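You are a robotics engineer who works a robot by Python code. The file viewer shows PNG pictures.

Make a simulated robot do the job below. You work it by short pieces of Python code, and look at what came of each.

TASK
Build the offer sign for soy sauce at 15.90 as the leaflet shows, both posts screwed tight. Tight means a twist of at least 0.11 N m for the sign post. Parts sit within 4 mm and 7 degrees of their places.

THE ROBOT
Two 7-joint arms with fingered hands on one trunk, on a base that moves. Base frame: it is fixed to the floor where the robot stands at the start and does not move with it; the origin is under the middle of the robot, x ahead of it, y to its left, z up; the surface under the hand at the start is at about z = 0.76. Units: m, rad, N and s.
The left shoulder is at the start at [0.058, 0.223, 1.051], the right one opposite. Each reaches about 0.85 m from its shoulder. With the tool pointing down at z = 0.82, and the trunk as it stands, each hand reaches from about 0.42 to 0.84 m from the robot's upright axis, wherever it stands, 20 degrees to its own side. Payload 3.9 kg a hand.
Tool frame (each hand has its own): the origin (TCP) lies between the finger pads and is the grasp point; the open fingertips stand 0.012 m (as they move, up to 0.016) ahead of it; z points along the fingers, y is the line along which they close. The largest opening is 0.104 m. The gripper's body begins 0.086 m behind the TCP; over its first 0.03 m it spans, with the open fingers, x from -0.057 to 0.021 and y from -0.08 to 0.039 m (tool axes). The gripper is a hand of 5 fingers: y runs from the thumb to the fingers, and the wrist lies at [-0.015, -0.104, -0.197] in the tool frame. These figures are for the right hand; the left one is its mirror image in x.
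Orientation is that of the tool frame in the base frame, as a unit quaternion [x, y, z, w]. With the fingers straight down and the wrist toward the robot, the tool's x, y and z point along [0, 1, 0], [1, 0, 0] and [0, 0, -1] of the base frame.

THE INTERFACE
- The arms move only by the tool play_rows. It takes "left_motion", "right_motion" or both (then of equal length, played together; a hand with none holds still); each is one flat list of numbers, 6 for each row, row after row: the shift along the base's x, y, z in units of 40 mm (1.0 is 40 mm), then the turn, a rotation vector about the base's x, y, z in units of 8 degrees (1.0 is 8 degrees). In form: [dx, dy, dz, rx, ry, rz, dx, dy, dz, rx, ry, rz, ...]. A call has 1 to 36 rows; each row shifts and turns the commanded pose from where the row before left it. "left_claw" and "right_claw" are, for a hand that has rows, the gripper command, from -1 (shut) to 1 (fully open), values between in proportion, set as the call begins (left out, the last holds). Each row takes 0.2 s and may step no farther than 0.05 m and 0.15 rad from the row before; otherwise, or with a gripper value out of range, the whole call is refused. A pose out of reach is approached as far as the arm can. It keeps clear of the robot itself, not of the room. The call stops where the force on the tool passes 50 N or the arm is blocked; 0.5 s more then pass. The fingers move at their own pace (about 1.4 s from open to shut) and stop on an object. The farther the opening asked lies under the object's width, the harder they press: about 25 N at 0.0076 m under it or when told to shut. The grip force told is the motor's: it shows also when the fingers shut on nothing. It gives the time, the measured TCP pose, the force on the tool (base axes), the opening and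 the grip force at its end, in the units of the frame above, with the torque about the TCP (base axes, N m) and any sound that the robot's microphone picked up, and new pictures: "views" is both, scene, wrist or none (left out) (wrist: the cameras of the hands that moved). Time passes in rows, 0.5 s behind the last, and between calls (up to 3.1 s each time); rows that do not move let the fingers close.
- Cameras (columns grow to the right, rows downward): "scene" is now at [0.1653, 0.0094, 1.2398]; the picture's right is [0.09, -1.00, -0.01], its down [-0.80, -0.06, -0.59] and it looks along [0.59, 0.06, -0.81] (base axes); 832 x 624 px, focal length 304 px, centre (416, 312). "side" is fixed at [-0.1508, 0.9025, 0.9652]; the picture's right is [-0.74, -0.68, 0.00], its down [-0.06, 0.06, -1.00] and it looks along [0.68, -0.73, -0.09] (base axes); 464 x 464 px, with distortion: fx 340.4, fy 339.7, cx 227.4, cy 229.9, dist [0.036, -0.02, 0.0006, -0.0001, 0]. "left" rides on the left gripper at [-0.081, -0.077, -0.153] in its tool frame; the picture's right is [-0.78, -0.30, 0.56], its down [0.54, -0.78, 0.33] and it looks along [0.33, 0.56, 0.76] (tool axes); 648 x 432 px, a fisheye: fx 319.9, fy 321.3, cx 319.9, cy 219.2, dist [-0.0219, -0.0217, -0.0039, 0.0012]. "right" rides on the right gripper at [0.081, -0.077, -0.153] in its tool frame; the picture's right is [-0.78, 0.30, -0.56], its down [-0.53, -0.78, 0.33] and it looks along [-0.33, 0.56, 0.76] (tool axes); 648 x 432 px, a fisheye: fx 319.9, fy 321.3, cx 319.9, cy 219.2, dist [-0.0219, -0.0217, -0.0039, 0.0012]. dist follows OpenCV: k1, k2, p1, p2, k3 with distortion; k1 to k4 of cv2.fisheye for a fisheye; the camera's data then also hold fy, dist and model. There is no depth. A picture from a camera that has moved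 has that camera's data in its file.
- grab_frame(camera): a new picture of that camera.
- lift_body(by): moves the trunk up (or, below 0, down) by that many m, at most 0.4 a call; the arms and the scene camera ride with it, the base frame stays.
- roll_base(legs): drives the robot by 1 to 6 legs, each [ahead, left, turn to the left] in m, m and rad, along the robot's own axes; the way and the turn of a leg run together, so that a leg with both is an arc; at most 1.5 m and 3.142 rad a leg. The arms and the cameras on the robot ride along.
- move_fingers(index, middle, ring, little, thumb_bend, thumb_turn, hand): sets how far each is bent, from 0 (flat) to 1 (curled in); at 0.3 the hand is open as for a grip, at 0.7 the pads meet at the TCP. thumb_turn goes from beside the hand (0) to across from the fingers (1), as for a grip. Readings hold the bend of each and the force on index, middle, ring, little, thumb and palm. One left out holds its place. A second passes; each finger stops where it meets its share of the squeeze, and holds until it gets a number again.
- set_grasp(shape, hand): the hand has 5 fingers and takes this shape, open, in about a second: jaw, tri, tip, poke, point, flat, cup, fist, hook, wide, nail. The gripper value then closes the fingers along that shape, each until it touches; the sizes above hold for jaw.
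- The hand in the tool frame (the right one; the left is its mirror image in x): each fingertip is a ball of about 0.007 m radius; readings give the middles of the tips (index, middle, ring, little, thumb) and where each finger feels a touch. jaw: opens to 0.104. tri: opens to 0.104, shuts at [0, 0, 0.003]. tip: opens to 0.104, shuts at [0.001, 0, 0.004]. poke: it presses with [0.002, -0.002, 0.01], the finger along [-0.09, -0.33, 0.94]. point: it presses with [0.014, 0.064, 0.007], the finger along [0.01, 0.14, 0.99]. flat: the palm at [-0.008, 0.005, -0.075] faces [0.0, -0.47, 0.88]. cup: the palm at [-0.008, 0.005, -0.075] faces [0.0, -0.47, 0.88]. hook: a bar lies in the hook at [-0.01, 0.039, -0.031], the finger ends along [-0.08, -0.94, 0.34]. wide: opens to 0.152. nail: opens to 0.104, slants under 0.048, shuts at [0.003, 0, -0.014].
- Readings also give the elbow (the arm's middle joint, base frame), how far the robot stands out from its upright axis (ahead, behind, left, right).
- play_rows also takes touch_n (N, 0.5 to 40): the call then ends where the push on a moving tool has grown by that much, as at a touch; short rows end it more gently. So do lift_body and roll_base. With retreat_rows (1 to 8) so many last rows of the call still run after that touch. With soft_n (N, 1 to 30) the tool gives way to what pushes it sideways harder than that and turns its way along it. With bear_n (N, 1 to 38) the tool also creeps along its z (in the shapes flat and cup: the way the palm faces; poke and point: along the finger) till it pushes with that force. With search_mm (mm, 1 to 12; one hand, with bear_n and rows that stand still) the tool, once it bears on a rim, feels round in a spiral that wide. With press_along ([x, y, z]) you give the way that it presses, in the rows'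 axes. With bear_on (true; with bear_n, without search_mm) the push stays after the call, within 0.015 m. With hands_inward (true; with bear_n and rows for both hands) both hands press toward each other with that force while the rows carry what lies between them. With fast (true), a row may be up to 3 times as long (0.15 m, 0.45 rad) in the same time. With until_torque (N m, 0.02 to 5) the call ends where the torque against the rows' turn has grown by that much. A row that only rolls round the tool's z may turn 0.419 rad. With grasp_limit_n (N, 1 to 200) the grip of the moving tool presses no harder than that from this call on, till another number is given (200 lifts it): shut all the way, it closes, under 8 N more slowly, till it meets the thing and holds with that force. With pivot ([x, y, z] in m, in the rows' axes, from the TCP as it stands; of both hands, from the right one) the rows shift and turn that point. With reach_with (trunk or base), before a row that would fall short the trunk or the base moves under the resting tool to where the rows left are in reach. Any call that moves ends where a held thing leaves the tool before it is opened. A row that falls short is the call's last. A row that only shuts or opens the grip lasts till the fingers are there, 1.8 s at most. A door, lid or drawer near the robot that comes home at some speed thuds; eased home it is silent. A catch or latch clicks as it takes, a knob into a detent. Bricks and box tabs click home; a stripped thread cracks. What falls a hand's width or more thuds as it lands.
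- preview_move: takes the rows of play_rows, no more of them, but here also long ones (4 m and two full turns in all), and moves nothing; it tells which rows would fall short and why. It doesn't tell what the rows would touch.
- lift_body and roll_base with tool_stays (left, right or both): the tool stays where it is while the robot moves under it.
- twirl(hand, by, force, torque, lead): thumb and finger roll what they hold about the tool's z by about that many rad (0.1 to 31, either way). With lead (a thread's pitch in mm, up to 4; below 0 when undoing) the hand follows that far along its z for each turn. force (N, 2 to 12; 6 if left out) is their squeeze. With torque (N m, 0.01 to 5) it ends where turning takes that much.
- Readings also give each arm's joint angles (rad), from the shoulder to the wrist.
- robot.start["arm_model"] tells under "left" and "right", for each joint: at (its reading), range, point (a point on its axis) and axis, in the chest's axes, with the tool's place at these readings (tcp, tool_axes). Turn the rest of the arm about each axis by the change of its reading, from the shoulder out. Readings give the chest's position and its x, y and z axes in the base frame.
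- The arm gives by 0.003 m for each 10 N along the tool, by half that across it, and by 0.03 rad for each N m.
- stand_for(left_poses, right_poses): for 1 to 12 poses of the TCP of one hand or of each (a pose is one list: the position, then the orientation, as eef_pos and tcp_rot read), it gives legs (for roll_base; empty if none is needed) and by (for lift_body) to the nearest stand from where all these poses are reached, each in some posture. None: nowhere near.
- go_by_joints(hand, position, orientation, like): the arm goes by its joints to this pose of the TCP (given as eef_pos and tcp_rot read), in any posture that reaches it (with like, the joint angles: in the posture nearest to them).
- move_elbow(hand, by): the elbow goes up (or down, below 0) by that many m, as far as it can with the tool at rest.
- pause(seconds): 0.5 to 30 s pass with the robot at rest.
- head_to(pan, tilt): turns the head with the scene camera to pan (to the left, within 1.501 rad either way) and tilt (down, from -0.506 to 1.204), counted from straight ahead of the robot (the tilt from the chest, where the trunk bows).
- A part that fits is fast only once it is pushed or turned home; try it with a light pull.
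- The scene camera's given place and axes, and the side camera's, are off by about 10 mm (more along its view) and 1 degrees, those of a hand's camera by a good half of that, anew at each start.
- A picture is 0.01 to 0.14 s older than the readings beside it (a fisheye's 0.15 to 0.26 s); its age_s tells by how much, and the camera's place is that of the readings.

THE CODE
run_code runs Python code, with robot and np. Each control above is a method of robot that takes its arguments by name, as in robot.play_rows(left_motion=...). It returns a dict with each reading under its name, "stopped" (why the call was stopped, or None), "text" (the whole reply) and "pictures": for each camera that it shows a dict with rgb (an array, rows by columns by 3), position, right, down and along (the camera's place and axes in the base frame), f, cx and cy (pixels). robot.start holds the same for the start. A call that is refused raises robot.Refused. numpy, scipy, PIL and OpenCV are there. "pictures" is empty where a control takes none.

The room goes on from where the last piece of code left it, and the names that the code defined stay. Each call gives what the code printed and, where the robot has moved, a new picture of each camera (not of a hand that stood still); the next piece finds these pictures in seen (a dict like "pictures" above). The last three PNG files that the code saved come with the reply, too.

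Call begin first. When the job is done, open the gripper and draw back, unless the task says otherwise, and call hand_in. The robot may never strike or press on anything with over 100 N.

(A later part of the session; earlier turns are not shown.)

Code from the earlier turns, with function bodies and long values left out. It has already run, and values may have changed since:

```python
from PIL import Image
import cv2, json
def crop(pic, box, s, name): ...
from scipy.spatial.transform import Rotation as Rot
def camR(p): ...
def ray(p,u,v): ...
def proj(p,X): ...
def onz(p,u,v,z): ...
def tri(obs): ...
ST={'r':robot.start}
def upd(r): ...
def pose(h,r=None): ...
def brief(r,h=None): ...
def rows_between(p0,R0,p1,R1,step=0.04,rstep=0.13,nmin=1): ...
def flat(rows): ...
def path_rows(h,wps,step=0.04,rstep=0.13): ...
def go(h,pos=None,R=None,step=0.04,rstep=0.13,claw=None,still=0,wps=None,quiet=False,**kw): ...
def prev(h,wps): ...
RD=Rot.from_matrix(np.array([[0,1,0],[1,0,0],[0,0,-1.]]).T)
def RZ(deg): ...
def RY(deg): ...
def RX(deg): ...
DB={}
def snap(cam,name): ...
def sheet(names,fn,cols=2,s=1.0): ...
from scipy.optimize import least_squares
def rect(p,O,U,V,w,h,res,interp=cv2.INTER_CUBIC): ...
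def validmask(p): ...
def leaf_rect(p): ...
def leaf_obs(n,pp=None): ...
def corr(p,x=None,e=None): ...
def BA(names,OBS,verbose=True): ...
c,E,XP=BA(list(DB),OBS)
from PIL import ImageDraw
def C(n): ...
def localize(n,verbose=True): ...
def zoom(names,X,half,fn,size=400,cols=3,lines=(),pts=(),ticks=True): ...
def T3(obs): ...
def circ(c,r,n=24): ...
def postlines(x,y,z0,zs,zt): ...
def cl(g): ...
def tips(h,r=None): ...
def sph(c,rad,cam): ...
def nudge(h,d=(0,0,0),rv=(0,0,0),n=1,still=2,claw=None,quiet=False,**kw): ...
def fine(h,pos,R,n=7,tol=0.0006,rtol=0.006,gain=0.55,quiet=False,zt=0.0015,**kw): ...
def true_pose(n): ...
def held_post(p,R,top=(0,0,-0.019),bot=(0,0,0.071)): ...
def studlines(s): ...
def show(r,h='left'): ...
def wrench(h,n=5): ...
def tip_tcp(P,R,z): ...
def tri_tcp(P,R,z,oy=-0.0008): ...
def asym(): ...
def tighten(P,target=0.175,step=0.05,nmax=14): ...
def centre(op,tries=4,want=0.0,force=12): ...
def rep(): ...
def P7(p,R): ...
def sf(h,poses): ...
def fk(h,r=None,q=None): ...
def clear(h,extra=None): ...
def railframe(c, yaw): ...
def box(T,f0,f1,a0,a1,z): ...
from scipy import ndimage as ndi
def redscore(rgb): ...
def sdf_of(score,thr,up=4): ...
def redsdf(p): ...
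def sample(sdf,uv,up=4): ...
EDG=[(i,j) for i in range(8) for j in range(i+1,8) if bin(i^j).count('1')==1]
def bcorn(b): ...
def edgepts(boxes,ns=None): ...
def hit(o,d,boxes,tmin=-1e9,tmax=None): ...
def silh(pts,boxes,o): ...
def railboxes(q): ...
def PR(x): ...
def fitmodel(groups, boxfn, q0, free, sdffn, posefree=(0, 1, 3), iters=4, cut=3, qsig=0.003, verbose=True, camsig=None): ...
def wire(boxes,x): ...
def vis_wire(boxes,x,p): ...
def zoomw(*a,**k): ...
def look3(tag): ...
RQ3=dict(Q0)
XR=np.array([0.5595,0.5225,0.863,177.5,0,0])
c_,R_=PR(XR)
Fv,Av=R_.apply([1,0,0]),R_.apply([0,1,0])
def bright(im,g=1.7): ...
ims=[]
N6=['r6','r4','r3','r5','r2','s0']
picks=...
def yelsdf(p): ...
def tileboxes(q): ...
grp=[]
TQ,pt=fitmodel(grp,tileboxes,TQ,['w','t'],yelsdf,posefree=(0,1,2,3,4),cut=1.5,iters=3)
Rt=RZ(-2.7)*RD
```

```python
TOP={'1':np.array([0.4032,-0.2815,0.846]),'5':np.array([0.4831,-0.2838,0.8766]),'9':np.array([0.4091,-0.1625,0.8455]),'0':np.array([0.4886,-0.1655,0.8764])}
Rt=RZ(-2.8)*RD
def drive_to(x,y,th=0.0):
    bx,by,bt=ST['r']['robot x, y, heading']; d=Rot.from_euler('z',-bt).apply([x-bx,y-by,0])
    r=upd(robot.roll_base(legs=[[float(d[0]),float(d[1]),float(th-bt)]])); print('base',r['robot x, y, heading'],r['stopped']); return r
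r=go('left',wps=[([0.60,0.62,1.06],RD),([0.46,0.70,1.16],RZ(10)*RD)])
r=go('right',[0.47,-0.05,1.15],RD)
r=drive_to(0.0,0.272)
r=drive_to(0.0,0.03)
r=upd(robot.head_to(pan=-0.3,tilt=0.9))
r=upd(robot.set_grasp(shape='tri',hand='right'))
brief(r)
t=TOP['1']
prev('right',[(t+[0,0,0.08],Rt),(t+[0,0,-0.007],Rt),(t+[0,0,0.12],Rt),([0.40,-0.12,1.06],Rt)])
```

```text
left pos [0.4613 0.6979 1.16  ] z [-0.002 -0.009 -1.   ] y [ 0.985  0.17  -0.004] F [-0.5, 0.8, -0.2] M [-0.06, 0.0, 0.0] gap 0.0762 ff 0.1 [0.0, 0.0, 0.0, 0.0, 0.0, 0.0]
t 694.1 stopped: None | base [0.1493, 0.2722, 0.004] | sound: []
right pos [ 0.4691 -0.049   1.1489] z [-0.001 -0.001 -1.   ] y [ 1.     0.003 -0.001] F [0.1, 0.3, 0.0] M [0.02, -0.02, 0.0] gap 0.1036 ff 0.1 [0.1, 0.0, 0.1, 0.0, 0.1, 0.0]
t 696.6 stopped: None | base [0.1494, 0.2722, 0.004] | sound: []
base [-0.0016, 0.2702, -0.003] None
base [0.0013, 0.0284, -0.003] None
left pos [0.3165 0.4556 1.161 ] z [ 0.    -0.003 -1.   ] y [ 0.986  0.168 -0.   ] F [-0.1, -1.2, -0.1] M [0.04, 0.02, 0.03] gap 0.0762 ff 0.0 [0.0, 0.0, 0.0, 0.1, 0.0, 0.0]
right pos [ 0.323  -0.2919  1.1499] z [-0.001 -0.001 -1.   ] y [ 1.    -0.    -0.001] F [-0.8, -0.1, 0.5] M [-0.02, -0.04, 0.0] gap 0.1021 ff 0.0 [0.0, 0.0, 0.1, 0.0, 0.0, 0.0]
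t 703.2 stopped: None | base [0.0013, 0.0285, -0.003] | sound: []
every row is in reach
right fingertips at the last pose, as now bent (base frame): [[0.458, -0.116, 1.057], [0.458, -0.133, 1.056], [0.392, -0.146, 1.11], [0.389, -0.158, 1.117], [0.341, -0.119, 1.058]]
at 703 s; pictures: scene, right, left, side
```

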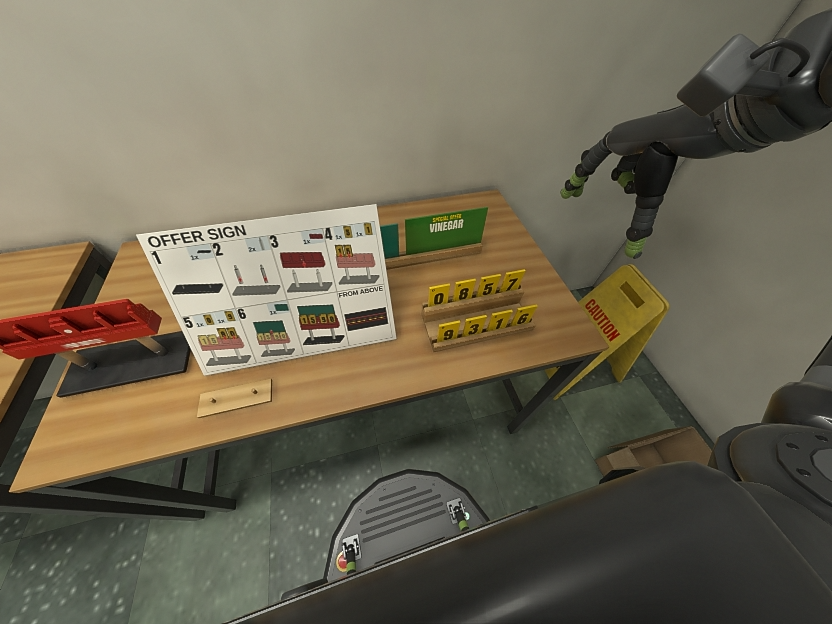

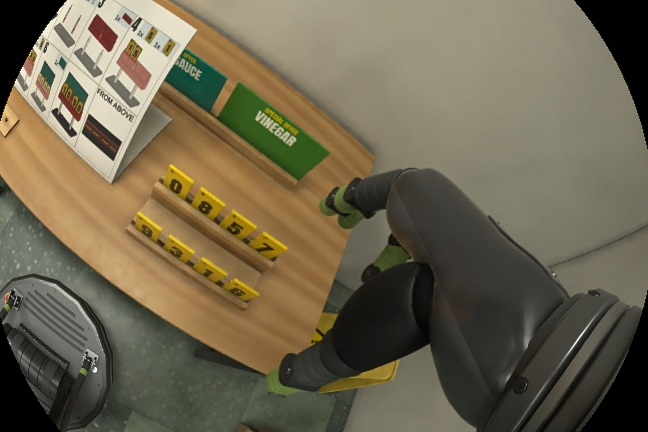

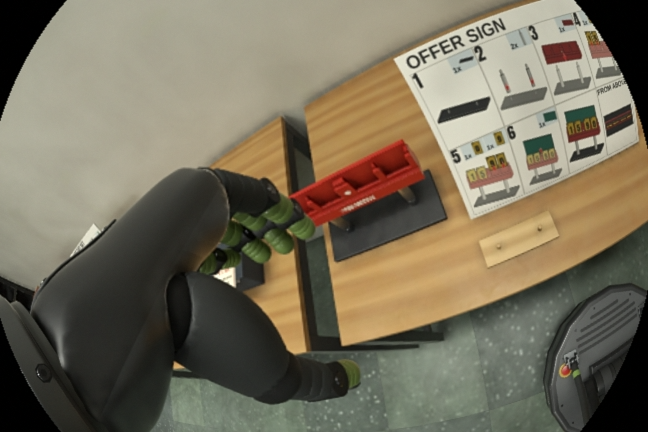

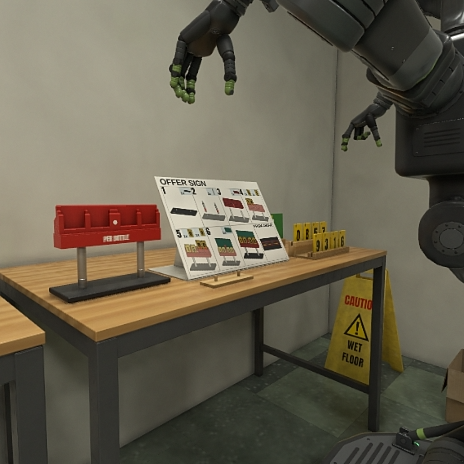

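```python
TQ=dict(w=0.0225,t=0.0025,h=0.08)
def rack_wire(n): return [(tileboxes(TQ),np.array([*TOP[k],177.2,0,0])) for k in n]
def above_tile(k):
    t=TOP[k]+[0.001,0,0]
    r=go('right',t+[0,0,0.07],Rt,claw=cl(0.028),still=1,step=0.03)
    r=go('right',t+[0,0,0.022],Rt,still=3,step=0.015); print('elbow',r['right_elbow'],r['right_fingertips'])
    snap('right','t'); E.pop('t',None); localize('t'); print(true_pose('t')[0],t)
    zoomw(['t'],TOP[k]-[0,0,0.01],0.07,'a.png',rack_wire([k]),size=900,cols=1)
print('wall',onz(corr(snap('scene','t3')),690,400,0))
above_tile('1')
```

```text
wall [ 0.1977 -1.3726  0.    ]
right pos [ 0.4046 -0.2841  0.9168] z [-0.003  0.003 -1.   ] y [ 0.999 -0.045 -0.003] F [-0.8, 0.2, -0.9] M [0.02, -0.01, -0.01] gap 0.0274 ff 0.1 [0.0, 0.0, 0.0, 0.0, 0.1, 0.1]
t 706.2 stopped: None | base [0.0013, 0.0285, -0.003] | sound: []
right pos [ 0.4032 -0.2808  0.8664] z [ 0.006 -0.    -1.   ] y [ 0.999 -0.054  0.006] F [-0.6, 0.0, -0.4] M [-0.01, -0.01, -0.02] gap 0.0274 ff 0.1 [0.0, 0.0, 0.1, 0.0, 0.0, 0.0]
t 707.7 stopped: None | base [0.0013, 0.0285, -0.003] | sound: []
elbow [0.0735, -0.4935, 1.0638] [[0.0093, 0.0212, 0.0038], [-0.0089, 0.0213, 0.0045], [-0.0248, -0.0076, -0.0556], [-0.0375, -0.0078, -0.0621], [-0.0003, -0.0217, 0.0026]]
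t no leaflet fix 0
[ 0.4032 -0.2808  0.8664] [ 0.4042 -0.2815  0.846 ]
at 708 s; pictures: scene, right, side, a.png
```

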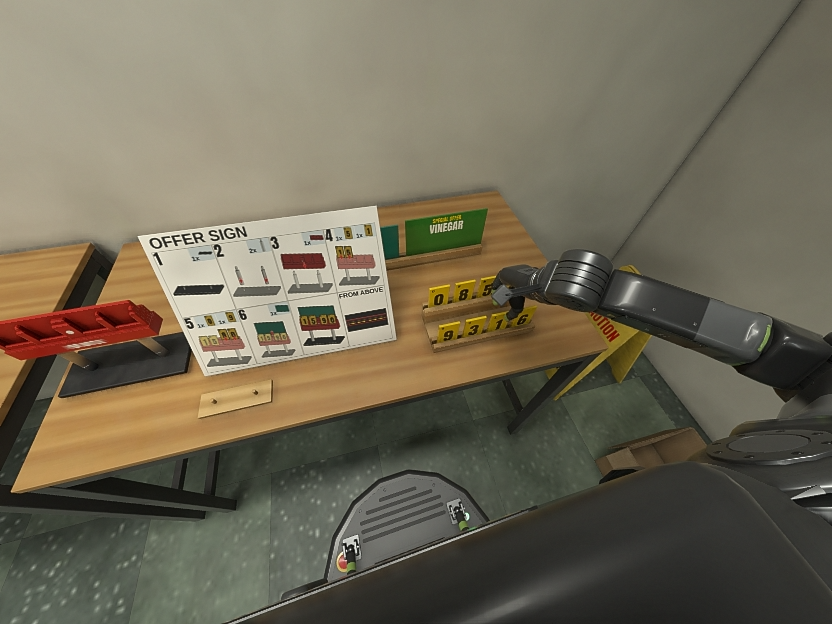

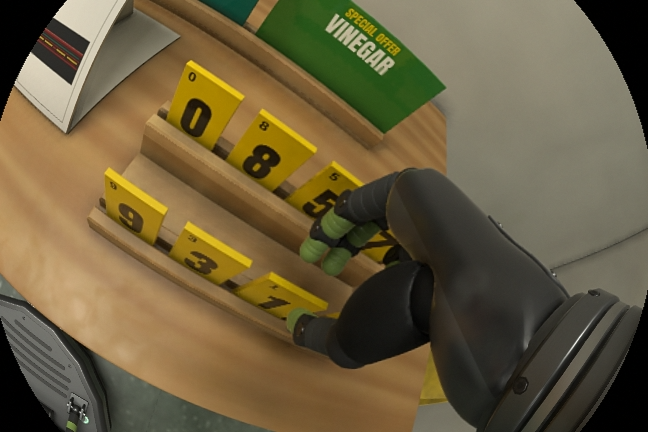

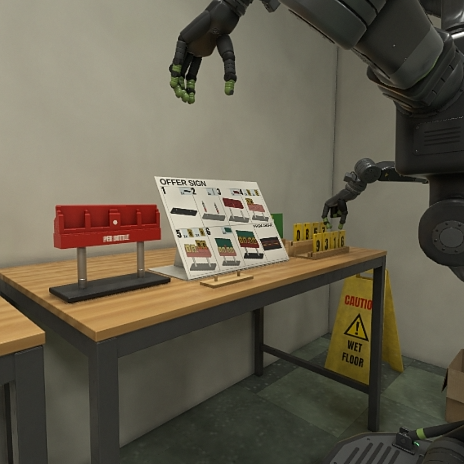

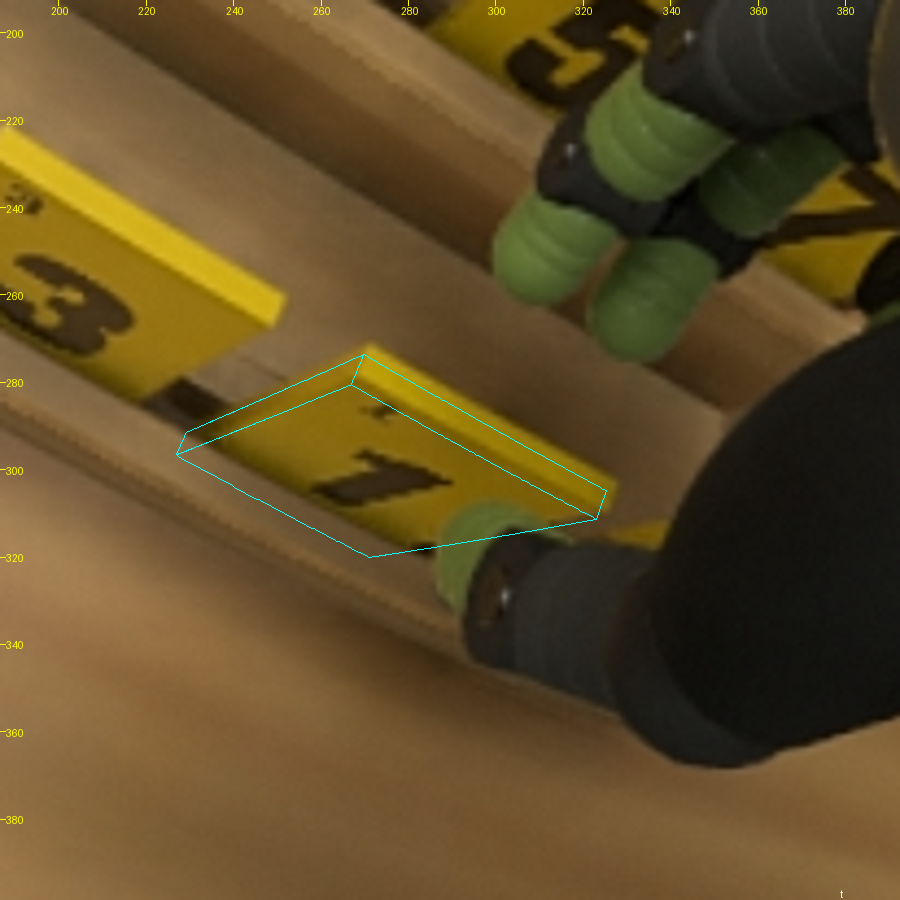

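```python
def pick_here(dxy,ztop,force=10):
    p,R=pose('right')
    r=nudge('right',(dxy[0],dxy[1],ztop-0.006-p[2]),n=7,still=2,touch_n=3)
    if r['stopped']: return False
    r=nudge('right',claw=-1,still=3,grasp_limit_n=force); print(r['right_fingertips'],r.get('right_touch'),r.get('right_mean force'))
    if r['right_finger forces'][4]<3: return False
    ST['grip']=pose('right')
    r=nudge('right',(0,0,0.035),n=8,still=2,touch_n=4); print(r.get('right_mean force'))
    if r['stopped']: return False
    r=nudge('right',(0,0,0.06),n=5,still=3)
    return True
print(pick_here((0.002,-0.0005),0.846))
snap('right','h1'); localize('h1')
def inhand(x,n='right'):
    # tile pose given in the tool frame -> base frame pose for picture n
    p,R=true_pose(n); c,Rr=PR(x); return np.array([*(p+R.apply(c)),*(R*Rr).as_euler('ZYX',degrees=True)])
X_T0=np.array([0,-0.0015,-0.006,*Rot.from_matrix(np.array([[0,-1,0],[-1,0,0],[0,0,-1.]]).T).as_euler('ZYX',degrees=True)])
zoomw(['h1'],pose('right')[0]-[0,0,0.03],0.06,'a.png',[(tileboxes(TQ),inhand(X_T0,'h1'))],size=900,cols=1)
```

```text
right pos [ 0.4071 -0.2796  0.8404] z [ 0.006 -0.    -1.   ] y [ 0.999 -0.054  0.006] F [1.1, -0.6, 0.9] M [0.03, 0.0, 0.0] gap 0.0274 ff 0.0 [0.1, 0.0, 0.0, 0.0, 0.0, 0.1]
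t 709.7 stopped: None | base [0.0013, 0.0285, -0.003] | sound: []
right pos [ 0.4072 -0.2797  0.8405] z [ 0.006 -0.    -1.   ] y [ 0.999 -0.054  0.006] F [0.0, 0.5, -0.4] M [0.0, -0.02, 0.02] gap 0.0002 ff 10.5 [5.3, 4.6, 0.0, 0.0, 9.8, 0.1]
t 712.1 stopped: None | base [0.0013, 0.0285, -0.003] | sound: []
[[0.009, 0.0078, 0.004], [-0.008, 0.0077, 0.0047], [-0.0255, -0.0057, -0.064], [-0.0371, -0.0055, -0.0687], [-0.0008, -0.0076, 0.0025]] [[0.0091, 0.0022, 0.0048], [-0.0083, 0.0032, 0.0045], None, None, [0.0011, -0.0032, 0.0031]] [-0.02, -0.19, 0.12]
right pos [ 0.4063 -0.2812  0.8739] z [ 0.006 -0.    -1.   ] y [ 0.999 -0.054  0.006] F [0.1, -0.4, 0.4] M [-0.01, 0.03, 0.0] gap 0.0002 ff 9.4 [5.2, 4.5, 0.1, 0.0, 9.6, 0.0]
t 714.3 stopped: None | base [0.0013, 0.0285, -0.003] | sound: []
[-0.06, 0.27, -0.4]
right pos [ 0.4057 -0.2811  0.9368] z [ 0.006 -0.    -1.   ] y [ 0.999 -0.054  0.006] F [0.3, 0.0, -1.4] M [-0.01, 0.01, -0.01] gap 0.0002 ff 10.0 [5.3, 4.3, 0.0, 0.0, 9.6, 0.0]
t 716.0 stopped: None | base [0.0013, 0.0285, -0.003] | sound: []
True
h1 no leaflet fix 4
at 716 s; pictures: scene, right, side, a.png
```

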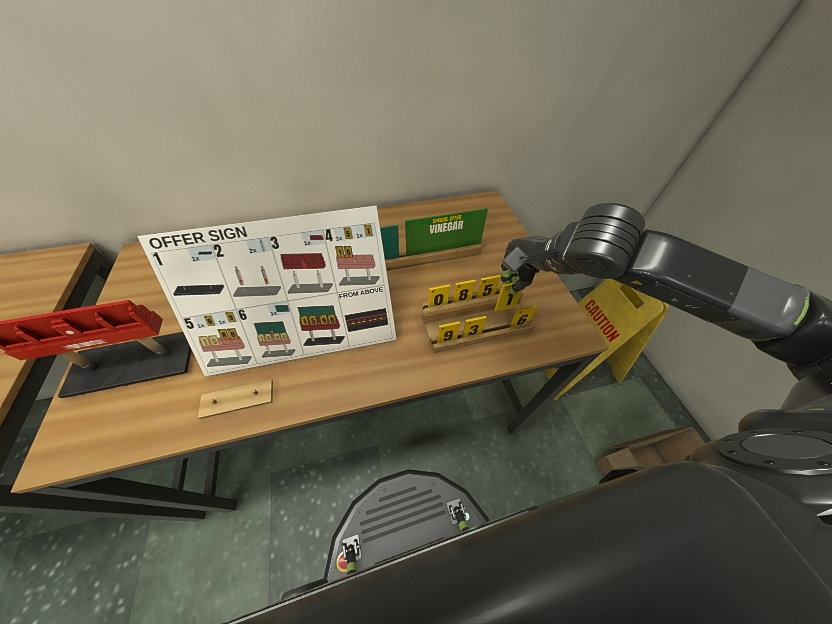

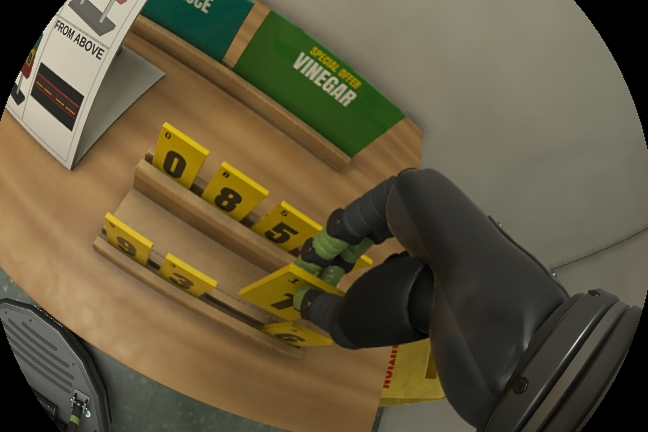

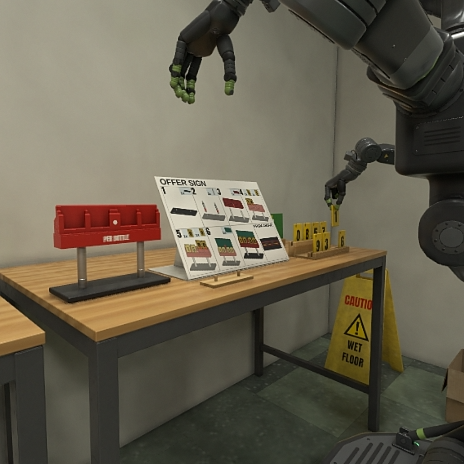

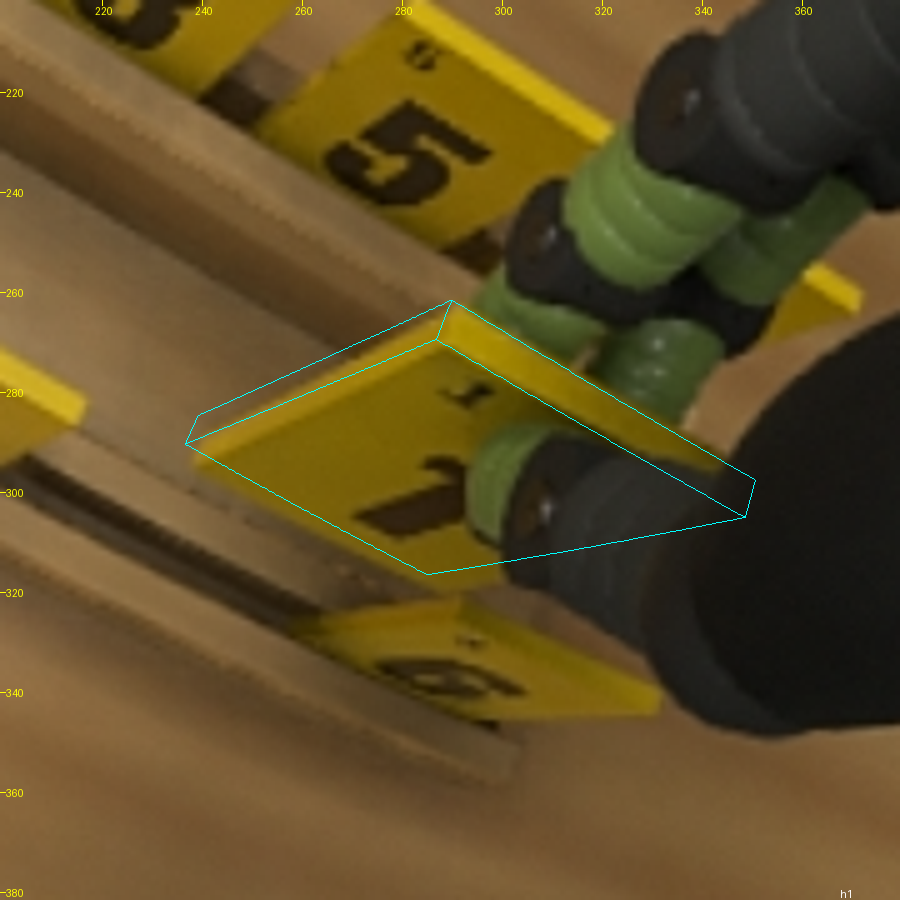

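```python
def carry_to_sign():
    r=go('right',wps=[([0.40,pose('right')[0][1],1.0],Rt),([0.40,-0.12,1.07],Rt)],step=0.03)
    r=drive_to(0.0,0.50)
    r=upd(robot.head_to(pan=0.1,tilt=0.8)); brief(r,'right'); return r
r=carry_to_sign()
XR=np.array([0.5588,0.5222,0.8633,177.5,0,0]); c_,R_=PR(XR); Fv,Av=R_.apply([1,0,0]),R_.apply([0,1,0])
def pocket(a,z,f=0.0068): return c_+Fv*f+Av*a+[0,0,z]
PA={'1':-0.0872,'5':-0.0344,'9':0.0344,'0':0.0872}
Rs=RZ(-2.5)*RD
print(pocket(PA['1'],0))
prev('right',[(pocket(PA['1'],0.19,0.03),Rs),(pocket(PA['1'],0.19),Rs),(pocket(PA['1'],0.10),Rs),(pocket(PA['0'],0.19),Rs),(pocket(PA['0'],0.10),Rs)])
```

```text
right pos [ 0.4015 -0.1185  1.0676] z [-0.006 -0.008 -1.   ] y [ 0.999 -0.048 -0.005] F [-0.4, -0.4, -0.1] M [0.0, 0.02, 0.01] gap 0.0001 ff 10.0 [5.1, 4.3, 0.0, 0.0, 9.6, 0.0]
t 718.3 stopped: None | base [0.0013, 0.0285, -0.003] | sound: []
base [0.0036, 0.5011, 0.004] None
right pos [0.3995 0.3513 1.0695] z [-0.004 -0.004 -1.   ] y [ 0.999 -0.045 -0.004] F [-0.3, -0.1, -0.2] M [0.02, -0.03, 0.02] gap 0.0001 ff 10.0 [5.1, 4.2, 0.0, 0.1, 9.4, 0.0]
t 723.1 stopped: None | base [0.0036, 0.5011, 0.004] | sound: []
[0.5558 0.6096 0.8633]
every row is in reach
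right fingertips at the last pose, as now bent (base frame): [[0.555, 0.443, 0.958], [0.555, 0.426, 0.958], [0.542, 0.41, 1.027], [0.541, 0.398, 1.032], [0.54, 0.436, 0.959]]
at 723 s; pictures: scene, right, left, side
```

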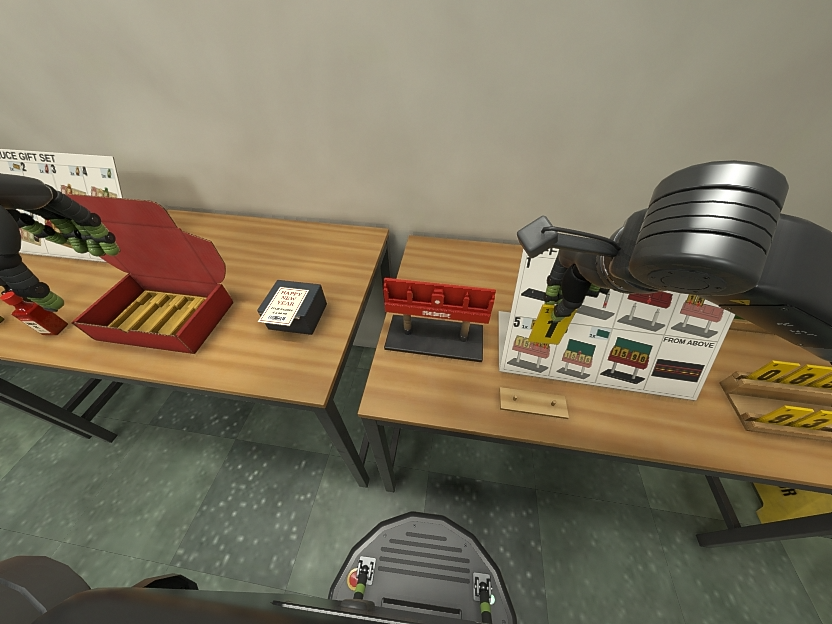

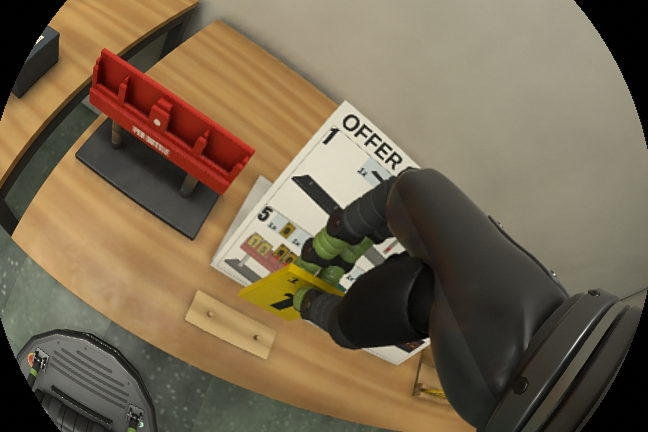

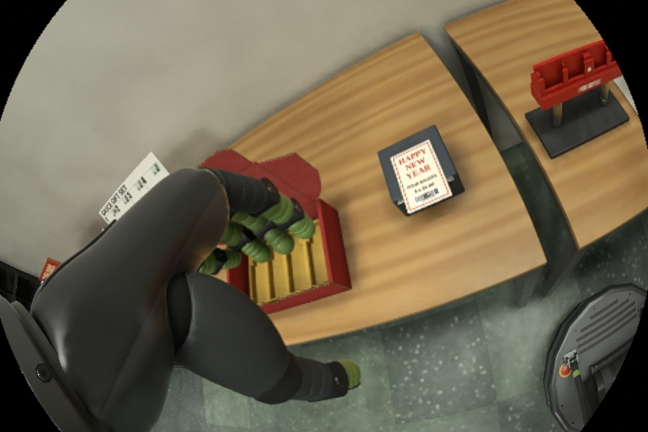

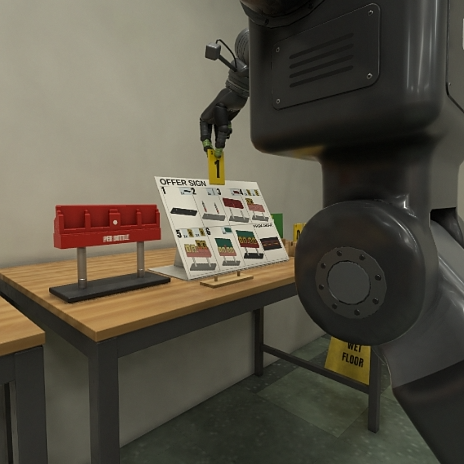

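```python
def railboxes2(q):
    L_=q['L']; b=q['hb']-0.001
    B=[(-q['W'],q['W'],-L_,L_,0,q['hb']),(q['r0'],q['r0']+0.0045,-L_,L_,b,q['hr']),(q['c0'],q['c1'],-L_,L_,b,q['H']),(0.011,q['d1'],-L_,L_,b,0.036)]
    for a0,a1 in [(-0.0128,0.0128),(0.056,0.0655),(-0.0655,-0.056),(0.108,L_),(-L_,-0.108)]: B.append((0.011,q['d1'],a0,a1,b,q['hd']))
    for a0,a1 in [(-0.0105,0.0105),(0.0585,0.063),(-0.063,-0.0585),(0.111,L_),(-L_,-0.111)]: B.append((0.002,0.0112,a0,a1,b,q['he']))
    for a0,a1 in [(L_-0.0045,L_),(-L_,-L_+0.0045)]: B.append((q['r0']+0.001,q['c0']+0.001,a0,a1,b,q['hr']))
    return B
RQ4=dict(L=0.1164,W=0.020,hb=0.026,r0=-0.0145,hr=0.058,c0=-0.003,c1=0.003,H=0.084,d1=0.0145,hd=0.066,he=0.074)
def anchor(n,x=None,verbose=True,sig=(0.001,0.002)):
    x=XR if x is None else x
    B=railboxes2(RQ4); pts,_=edgepts(B); c,R=PR(x); X=c+R.apply(pts); p0=corr(DB[n]); s=redsdf(p0); e=np.zeros(6)
    a=np.asarray(p0['rgb']).astype(np.float32); H_,W_=a.shape[:2]
    ysd=yelsdf(p0)
    for it in range(3):
        p=corr(DB[n],None,e); uv=proj(p,X)
        m=silh(pts,B,R.inv().apply(p['position']-c))&(uv[:,0]>3)&(uv[:,0]<W_-4)&(uv[:,1]>3)&(uv[:,1]<H_-4)&(np.abs(sample(s,uv))<(5 if it==0 else 2))
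        def f(v): return np.concatenate([sample(s,proj(corr(DB[n],None,v),X[m])),v/np.array([sig[0]]*3+[sig[1]]*3)])
        jac=lambda v:np.stack([(f(v+d)-f(v-d))/2e-4 for d in np.eye(6)*1e-4],1)
        sol=least_squares(f,e,jac=jac,loss='cauchy',f_scale=0.7,x_scale=0.001,max_nfev=15); e=sol.x
    E[n]=e
    if verbose: print('anchor',n,m.sum(),(e*1000).round(1),'med',np.median(np.abs(sol.fun[:-6])).round(2))
def lookR():
    snap('right','t'); snap('side','t2'); snap('scene','t3')
    for n in ('t','t2','t3'): E.pop(n,None); anchor(n)
r=go('right',wps=[(pocket(PA['1'],0.19,0.09),Rs),(pocket(PA['1'],0.168,0.008),Rs)],step=0.025,still=3); clear('right')
lookR()
x0=inhand(X_T0,'t')
TQ2,pt=fitmodel([(x0,[C(n) for n in ('t','t2','t3')])],tileboxes,TQ,['h','w','t'],yelsdf,posefree=(0,1,2,3,4,5),cut=2,qsig=0.001)
def relpose(x,h):
    c,R=PR(x); out=[]
    for z in (0,-h):
        d=R_.inv().apply(c+R.apply([0,0,z])-c_); out.append((d*1000).round(1))
    print('top f,a,z',out[0],'bottom',out[1],'yaw/pitch/roll',(R_.inv()*R).as_euler('ZYX',degrees=True).round(1)); return out
relpose(pt[0],TQ2['h'])
zoomw(['t','t2','t3'],pocket(PA['1'],0.11),0.085,'a.png',[(tileboxes(TQ2),pt[0]),(railboxes2(RQ4),XR)],size=700,cols=3)
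```

```text
right pos [0.5544 0.6088 1.029 ] z [-0.001  0.001 -1.   ] y [ 0.999 -0.047 -0.001] F [0.0, 0.0, -0.3] M [0.03, 0.01, -0.01] gap 0.0001 ff 9.6 [4.8, 4.1, 0.0, 0.0, 9.1, 0.0]
t 727.8 stopped: None | base [0.0036, 0.5011, 0.004] | sound: []
axis-to-leaflet: upper 0.336 fore 0.318 wrist 0.323 hand 0.260 cam 0.323 elbow [0.345 0.312 1.208] wrist [0.448 0.596 1.227]
anchor t 121 [ 9.7  0.2  0.6  7.4 24.4 -5.1] med 0.25
anchor t2 239 [ 0.3  0.1  0.1  1.1 -0.1  0.1] med 0.21
anchor t3 165 [11.3  0.  -0.1  1.7 15.  -0.6] med 0.11
n 143 median |res| px 0.29 poses [array([  0.5567,   0.6077,   1.0316, 176.0677,  -2.7813,  -0.6   ])]
{'h': 75.1, 'w': 21.2, 't': 5.4}
top f,a,z [  5.8 -85.4 168.3] bottom [  9.4 -86.2  93.3] yaw/pitch/roll [-1.4 -2.8 -0.6]
at 728 s; pictures: scene, right, side
```

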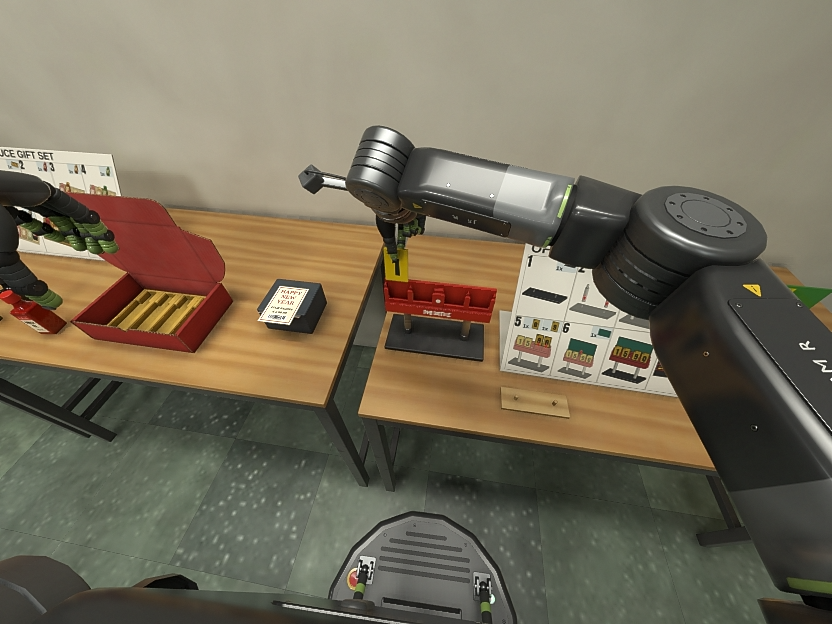

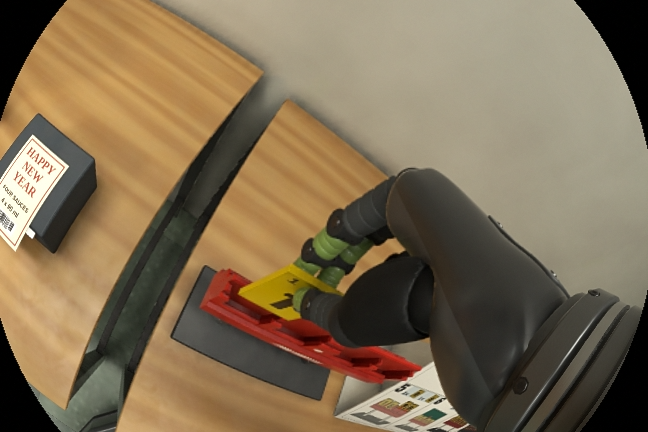

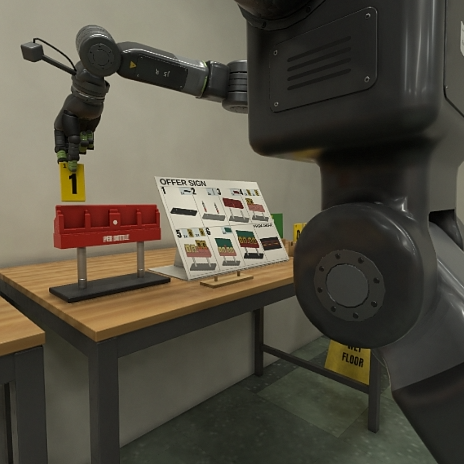

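```python
def irls(fd,x0,sig,xp=None,it=8,scale=0.7,noise=1.0,h=1e-4):
    x=np.array(x0,float); xp=np.zeros_like(x) if xp is None else np.array(xp,float); sig=np.array(sig,float)
    for k in range(it):
        r=fd(x); J=np.stack([(fd(x+d)-fd(x-d))/(2*h) for d in np.eye(len(x))*h],1)
        w=1/(1+(r/scale)**2)/noise**2 if k>1 else 1/(1+(r/(3*scale))**2)/noise**2
        Hh=J.T@(J*w[:,None])+np.diag(1/sig**2); x=x-np.linalg.solve(Hh,J.T@(w*r)+(x-xp)/sig**2)
    return x,fd(x),np.sqrt(np.diag(np.linalg.inv(Hh)))
def anchor(n,x=None,verbose=True,sig=(0.001,0.002)):
    x=XR if x is None else x
    B=railboxes2(RQ4); pts,_=edgepts(B); c,R=PR(x); X=c+R.apply(pts); p0=corr(DB[n]); s=redsdf(p0); e=np.zeros(6); H_,W_=p0['rgb'].shape[:2]
    for it in range(2):
        p=corr(DB[n],None,e); uv=proj(p,X)
        m=silh(pts,B,R.inv().apply(p['position']-c))&(uv[:,0]>3)&(uv[:,0]<W_-4)&(uv[:,1]>3)&(uv[:,1]<H_-4)&(np.abs(sample(s,uv))<(5 if it==0 else 2))
        e,res,_=irls(lambda v:sample(s,proj(corr(DB[n],None,v),X[m])),e,[sig[0]]*3+[sig[1]]*3,noise=1.5)
    E[n]=e
    if verbose: print('anchor',n,m.sum(),(e*1000).round(1),'med',np.median(np.abs(res)).round(2))
for n in ('t','t2','t3'): E.pop(n,None); anchor(n)
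TQ=dict(w=0.0225,t=0.0025,h=0.076)
x0=inhand(X_T0,'t'); relpose(x0,0.076)
zoomw(['t','t2','t3'],pocket(PA['1'],0.11),0.075,'a.png',[(tileboxes(TQ),x0),(railboxes2(RQ4),XR)],size=800,cols=2)
```

```text
anchor t 117 [ 0.9  1.6  0.1  2.  -0.5  0.7] med 0.45
anchor t2 239 [0.2 0.1 0.  0.5 0.1 0.3] med 0.21
anchor t3 164 [ 0.   0.4 -0.9  1.   1.5  0.2] med 0.22
top f,a,z [  8.8 -88.3 171.6] bottom [  8.8 -88.6  95.6] yaw/pitch/roll [-0.1 -0.1 -0.2]
at 728 s; pictures: a.png
```

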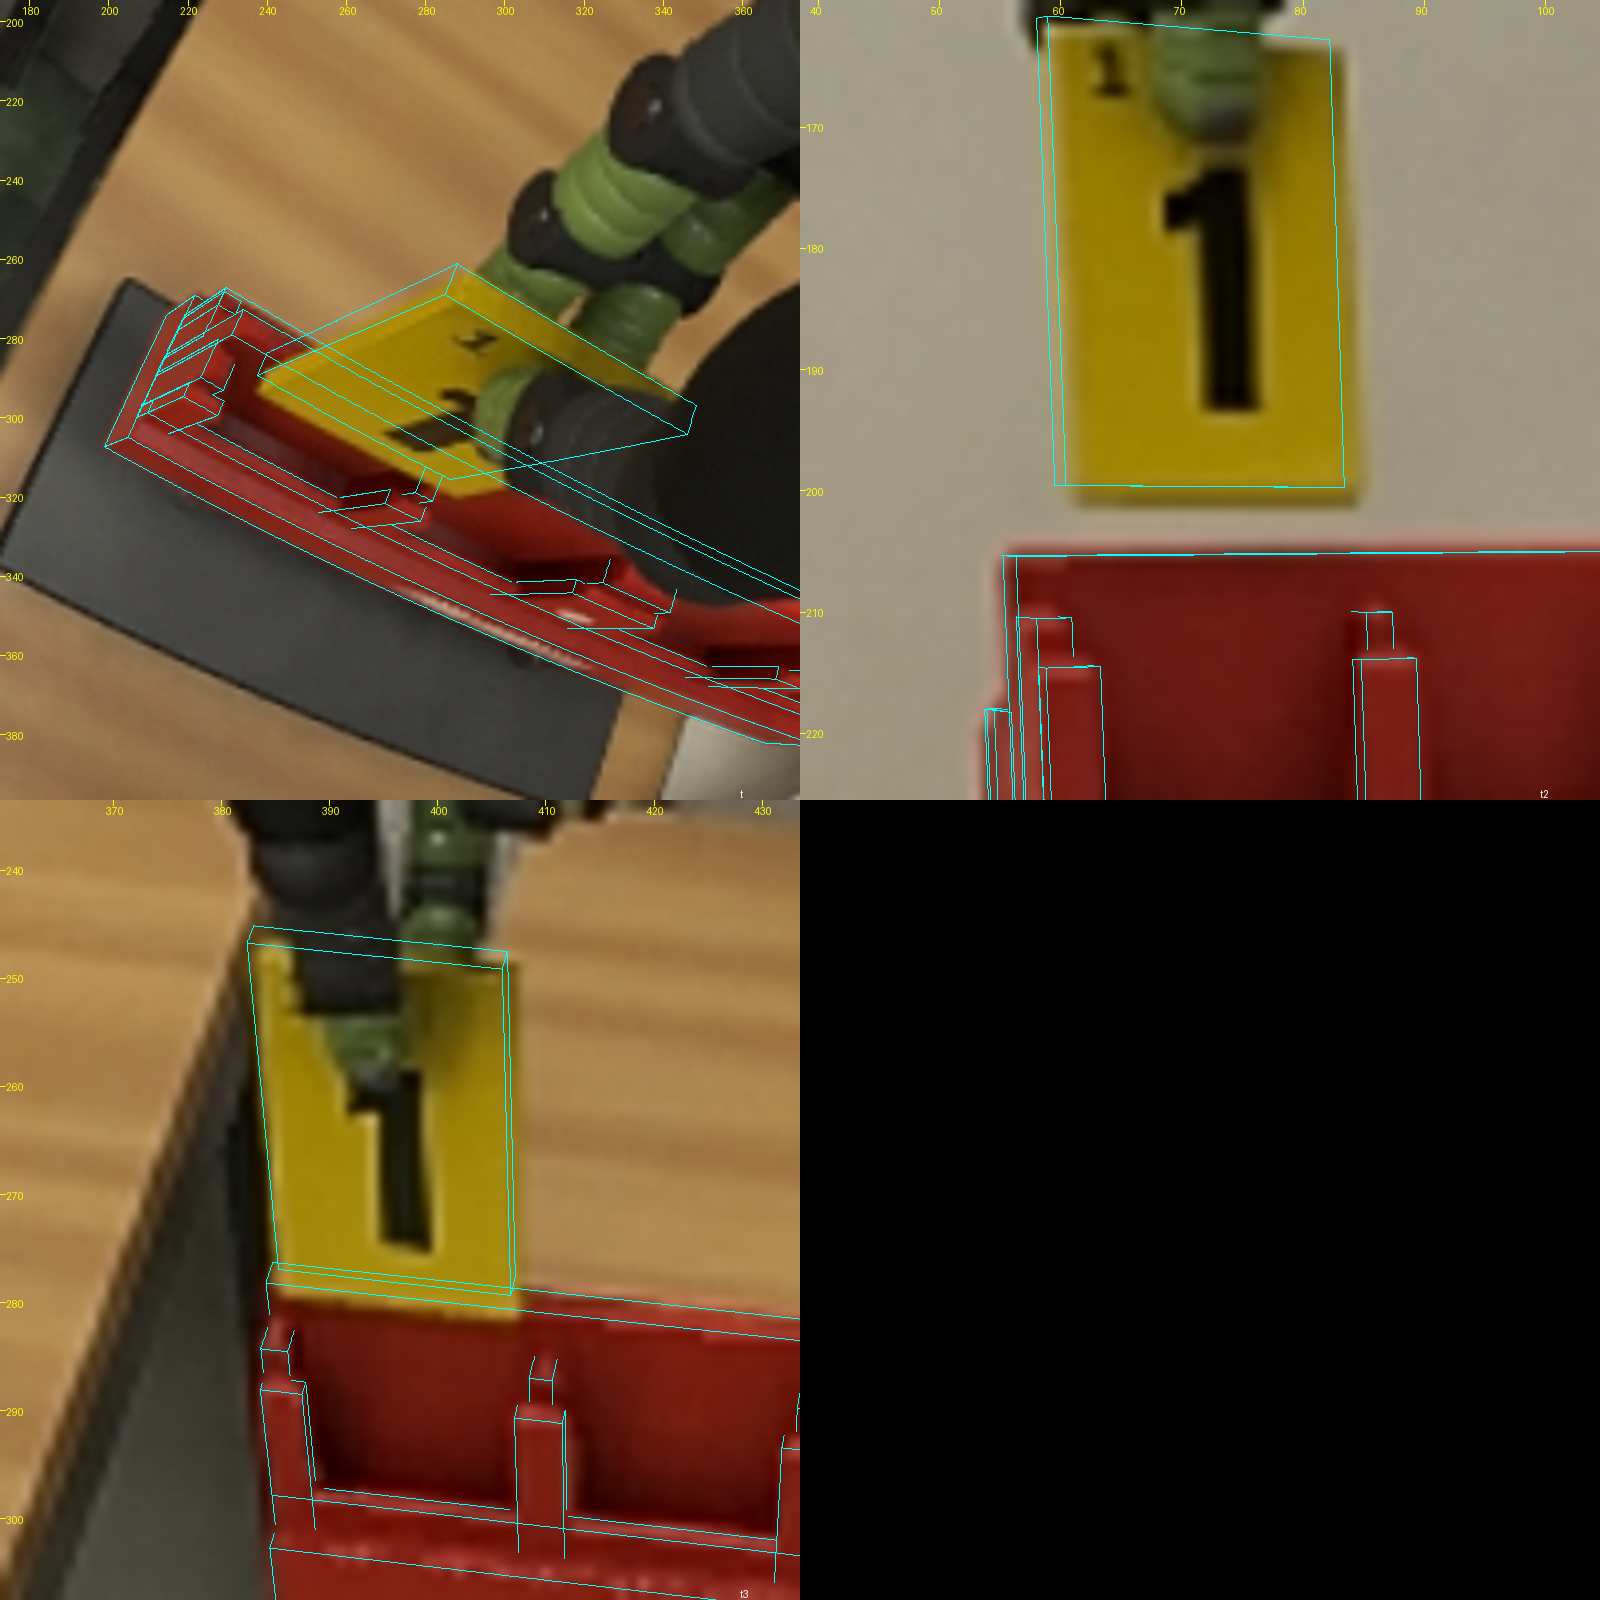

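```python
def ychan(p):
    a=np.asarray(p['rgb']).astype(np.float32); return np.minimum(a[...,0],a[...,1])-1.3*a[...,2]
def fitbox(pics,x0,q,chan=ychan,sig=(0.003,0.003,0.003,4,4,3),hsig=1e-5,inside=45,mingrad=7,rng=(5,3,2),hide=None,verbose=True):
    x=np.array([*x0[:3],*(np.array(x0[3:])/100),q['h']]); xp=x.copy(); S_=np.array([*sig[:3],*(np.array(sig[3:])/100),hsig])
    ch=[cv2.GaussianBlur(chan(p),(0,0),0.6) for p in pics]
    def P3(v,u):
        c,R=PR([*v[:3],*(v[3:6]*100)]); return c+R.apply(u*[q['t'],q['w'],v[6]])
    cu=bcorn((-1,1,-1,1,-1,0)); U_=[];D_=[]
    for i,j in EDG:
        ln=np.linalg.norm((cu[i]-cu[j])*[q['t'],q['w'],q['h']])
        if ln<0.01: continue
        for t in np.linspace(0.06,0.94,int(min(30,ln/0.003))): U_.append(cu[i]+t*(cu[j]-cu[i])); D_.append(cu[j]-cu[i])
    U_=np.array(U_);D_=np.array(D_)
    for rg in rng:
        obs=[]; c,R=PR([*x[:3],*(x[3:6]*100)])
        for p,im in zip(pics,ch):
            m=silh(U_*[q['t'],q['w'],x[6]],[(-q['t'],q['t'],-q['w'],q['w'],-x[6],0)],R.inv().apply(p['position']-c))
            if hide is not None:
                for hb,hx in hide:
                    hc,hR=PR(hx); o=hR.inv().apply(p['position']-hc); m&=~hit(o,hR.inv().apply(P3(x,U_)-hc)-o,hb,tmax=0.995)
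            if m.sum()<2: continue
            u=U_[m]; a=proj(p,P3(x,u)); t=proj(p,P3(x,u+D_[m]*0.01))-a; n=np.stack([t[:,1],-t[:,0]],1); n/=np.linalg.norm(n,axis=1,keepdims=True)
            cen=proj(p,P3(x,np.array([[0,0,-0.5]]))); n*=np.sign(((a-cen)*n).sum(1))[:,None]
            ss=np.arange(-rg-2,rg+2.01,0.25); pts=a[:,None]+ss[None,:,None]*n[:,None]
            v=ndi.map_coordinates(im,[pts[...,1],pts[...,0]],order=1,mode='nearest')
            g=-(v[:,8:-8+0 or None]*0+(v[:,10:-6]-v[:,6:-10])); k=g.argmax(1); ii=np.arange(len(k))
            ok=(g[ii,k]>mingrad)&(v[ii,k+2]>inside)&(k>0)&(k<g.shape[1]-1)&(a[:,0]>3)&(a[:,1]>3)&(a[:,0]<im.shape[1]-4)&(a[:,1]<im.shape[0]-4)
            w=np.clip(g-0.6*g[ii,k][:,None],0,None)*(np.abs(np.arange(g.shape[1])[None]-k[:,None])<=5); s=(w*ss[8:-8]).sum(1)/np.maximum(w.sum(1),1e-6)
            if ok.sum()>1: obs.append((p,u[ok],(a+s[:,None]*n)[ok],n[ok]))
        x,res,sd=irls(lambda v:np.concatenate([((proj(p,P3(v,u))-e)*n).sum(1) for p,u,e,n in obs]),x,S_,xp,scale=0.5,noise=0.8)
    if verbose: print('fit n',[len(o[1]) for o in obs],'med',np.median(np.abs(res)).round(2),'h',round(x[6]*1000,1),'sd',(sd[:3]*1000).round(1),(sd[3:6]*100).round(1))
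    return np.array([*x[:3],*(x[3:6]*100)]),x[6]
xt,h=fitbox([C(n) for n in ('t','t2','t3')],x0,TQ,hsig=0.003)
TQ['h']=h; relpose(xt,h)
zoomw(['t','t2','t3'],pocket(PA['1'],0.12),0.065,'a.png',[(tileboxes(TQ),xt)],size=640,cols=3)
```

```text
fit n [60, 74, 72] med 0.24 h 78.3 sd [0.3 0.3 0.6] [0.5 0.3 0.3]
top f,a,z [  8.3 -86.3 171.3] bottom [ 11.7 -87.1  93. ] yaw/pitch/roll [ 1.2 -2.5 -0.7]
at 728 s; pictures: a.png
```

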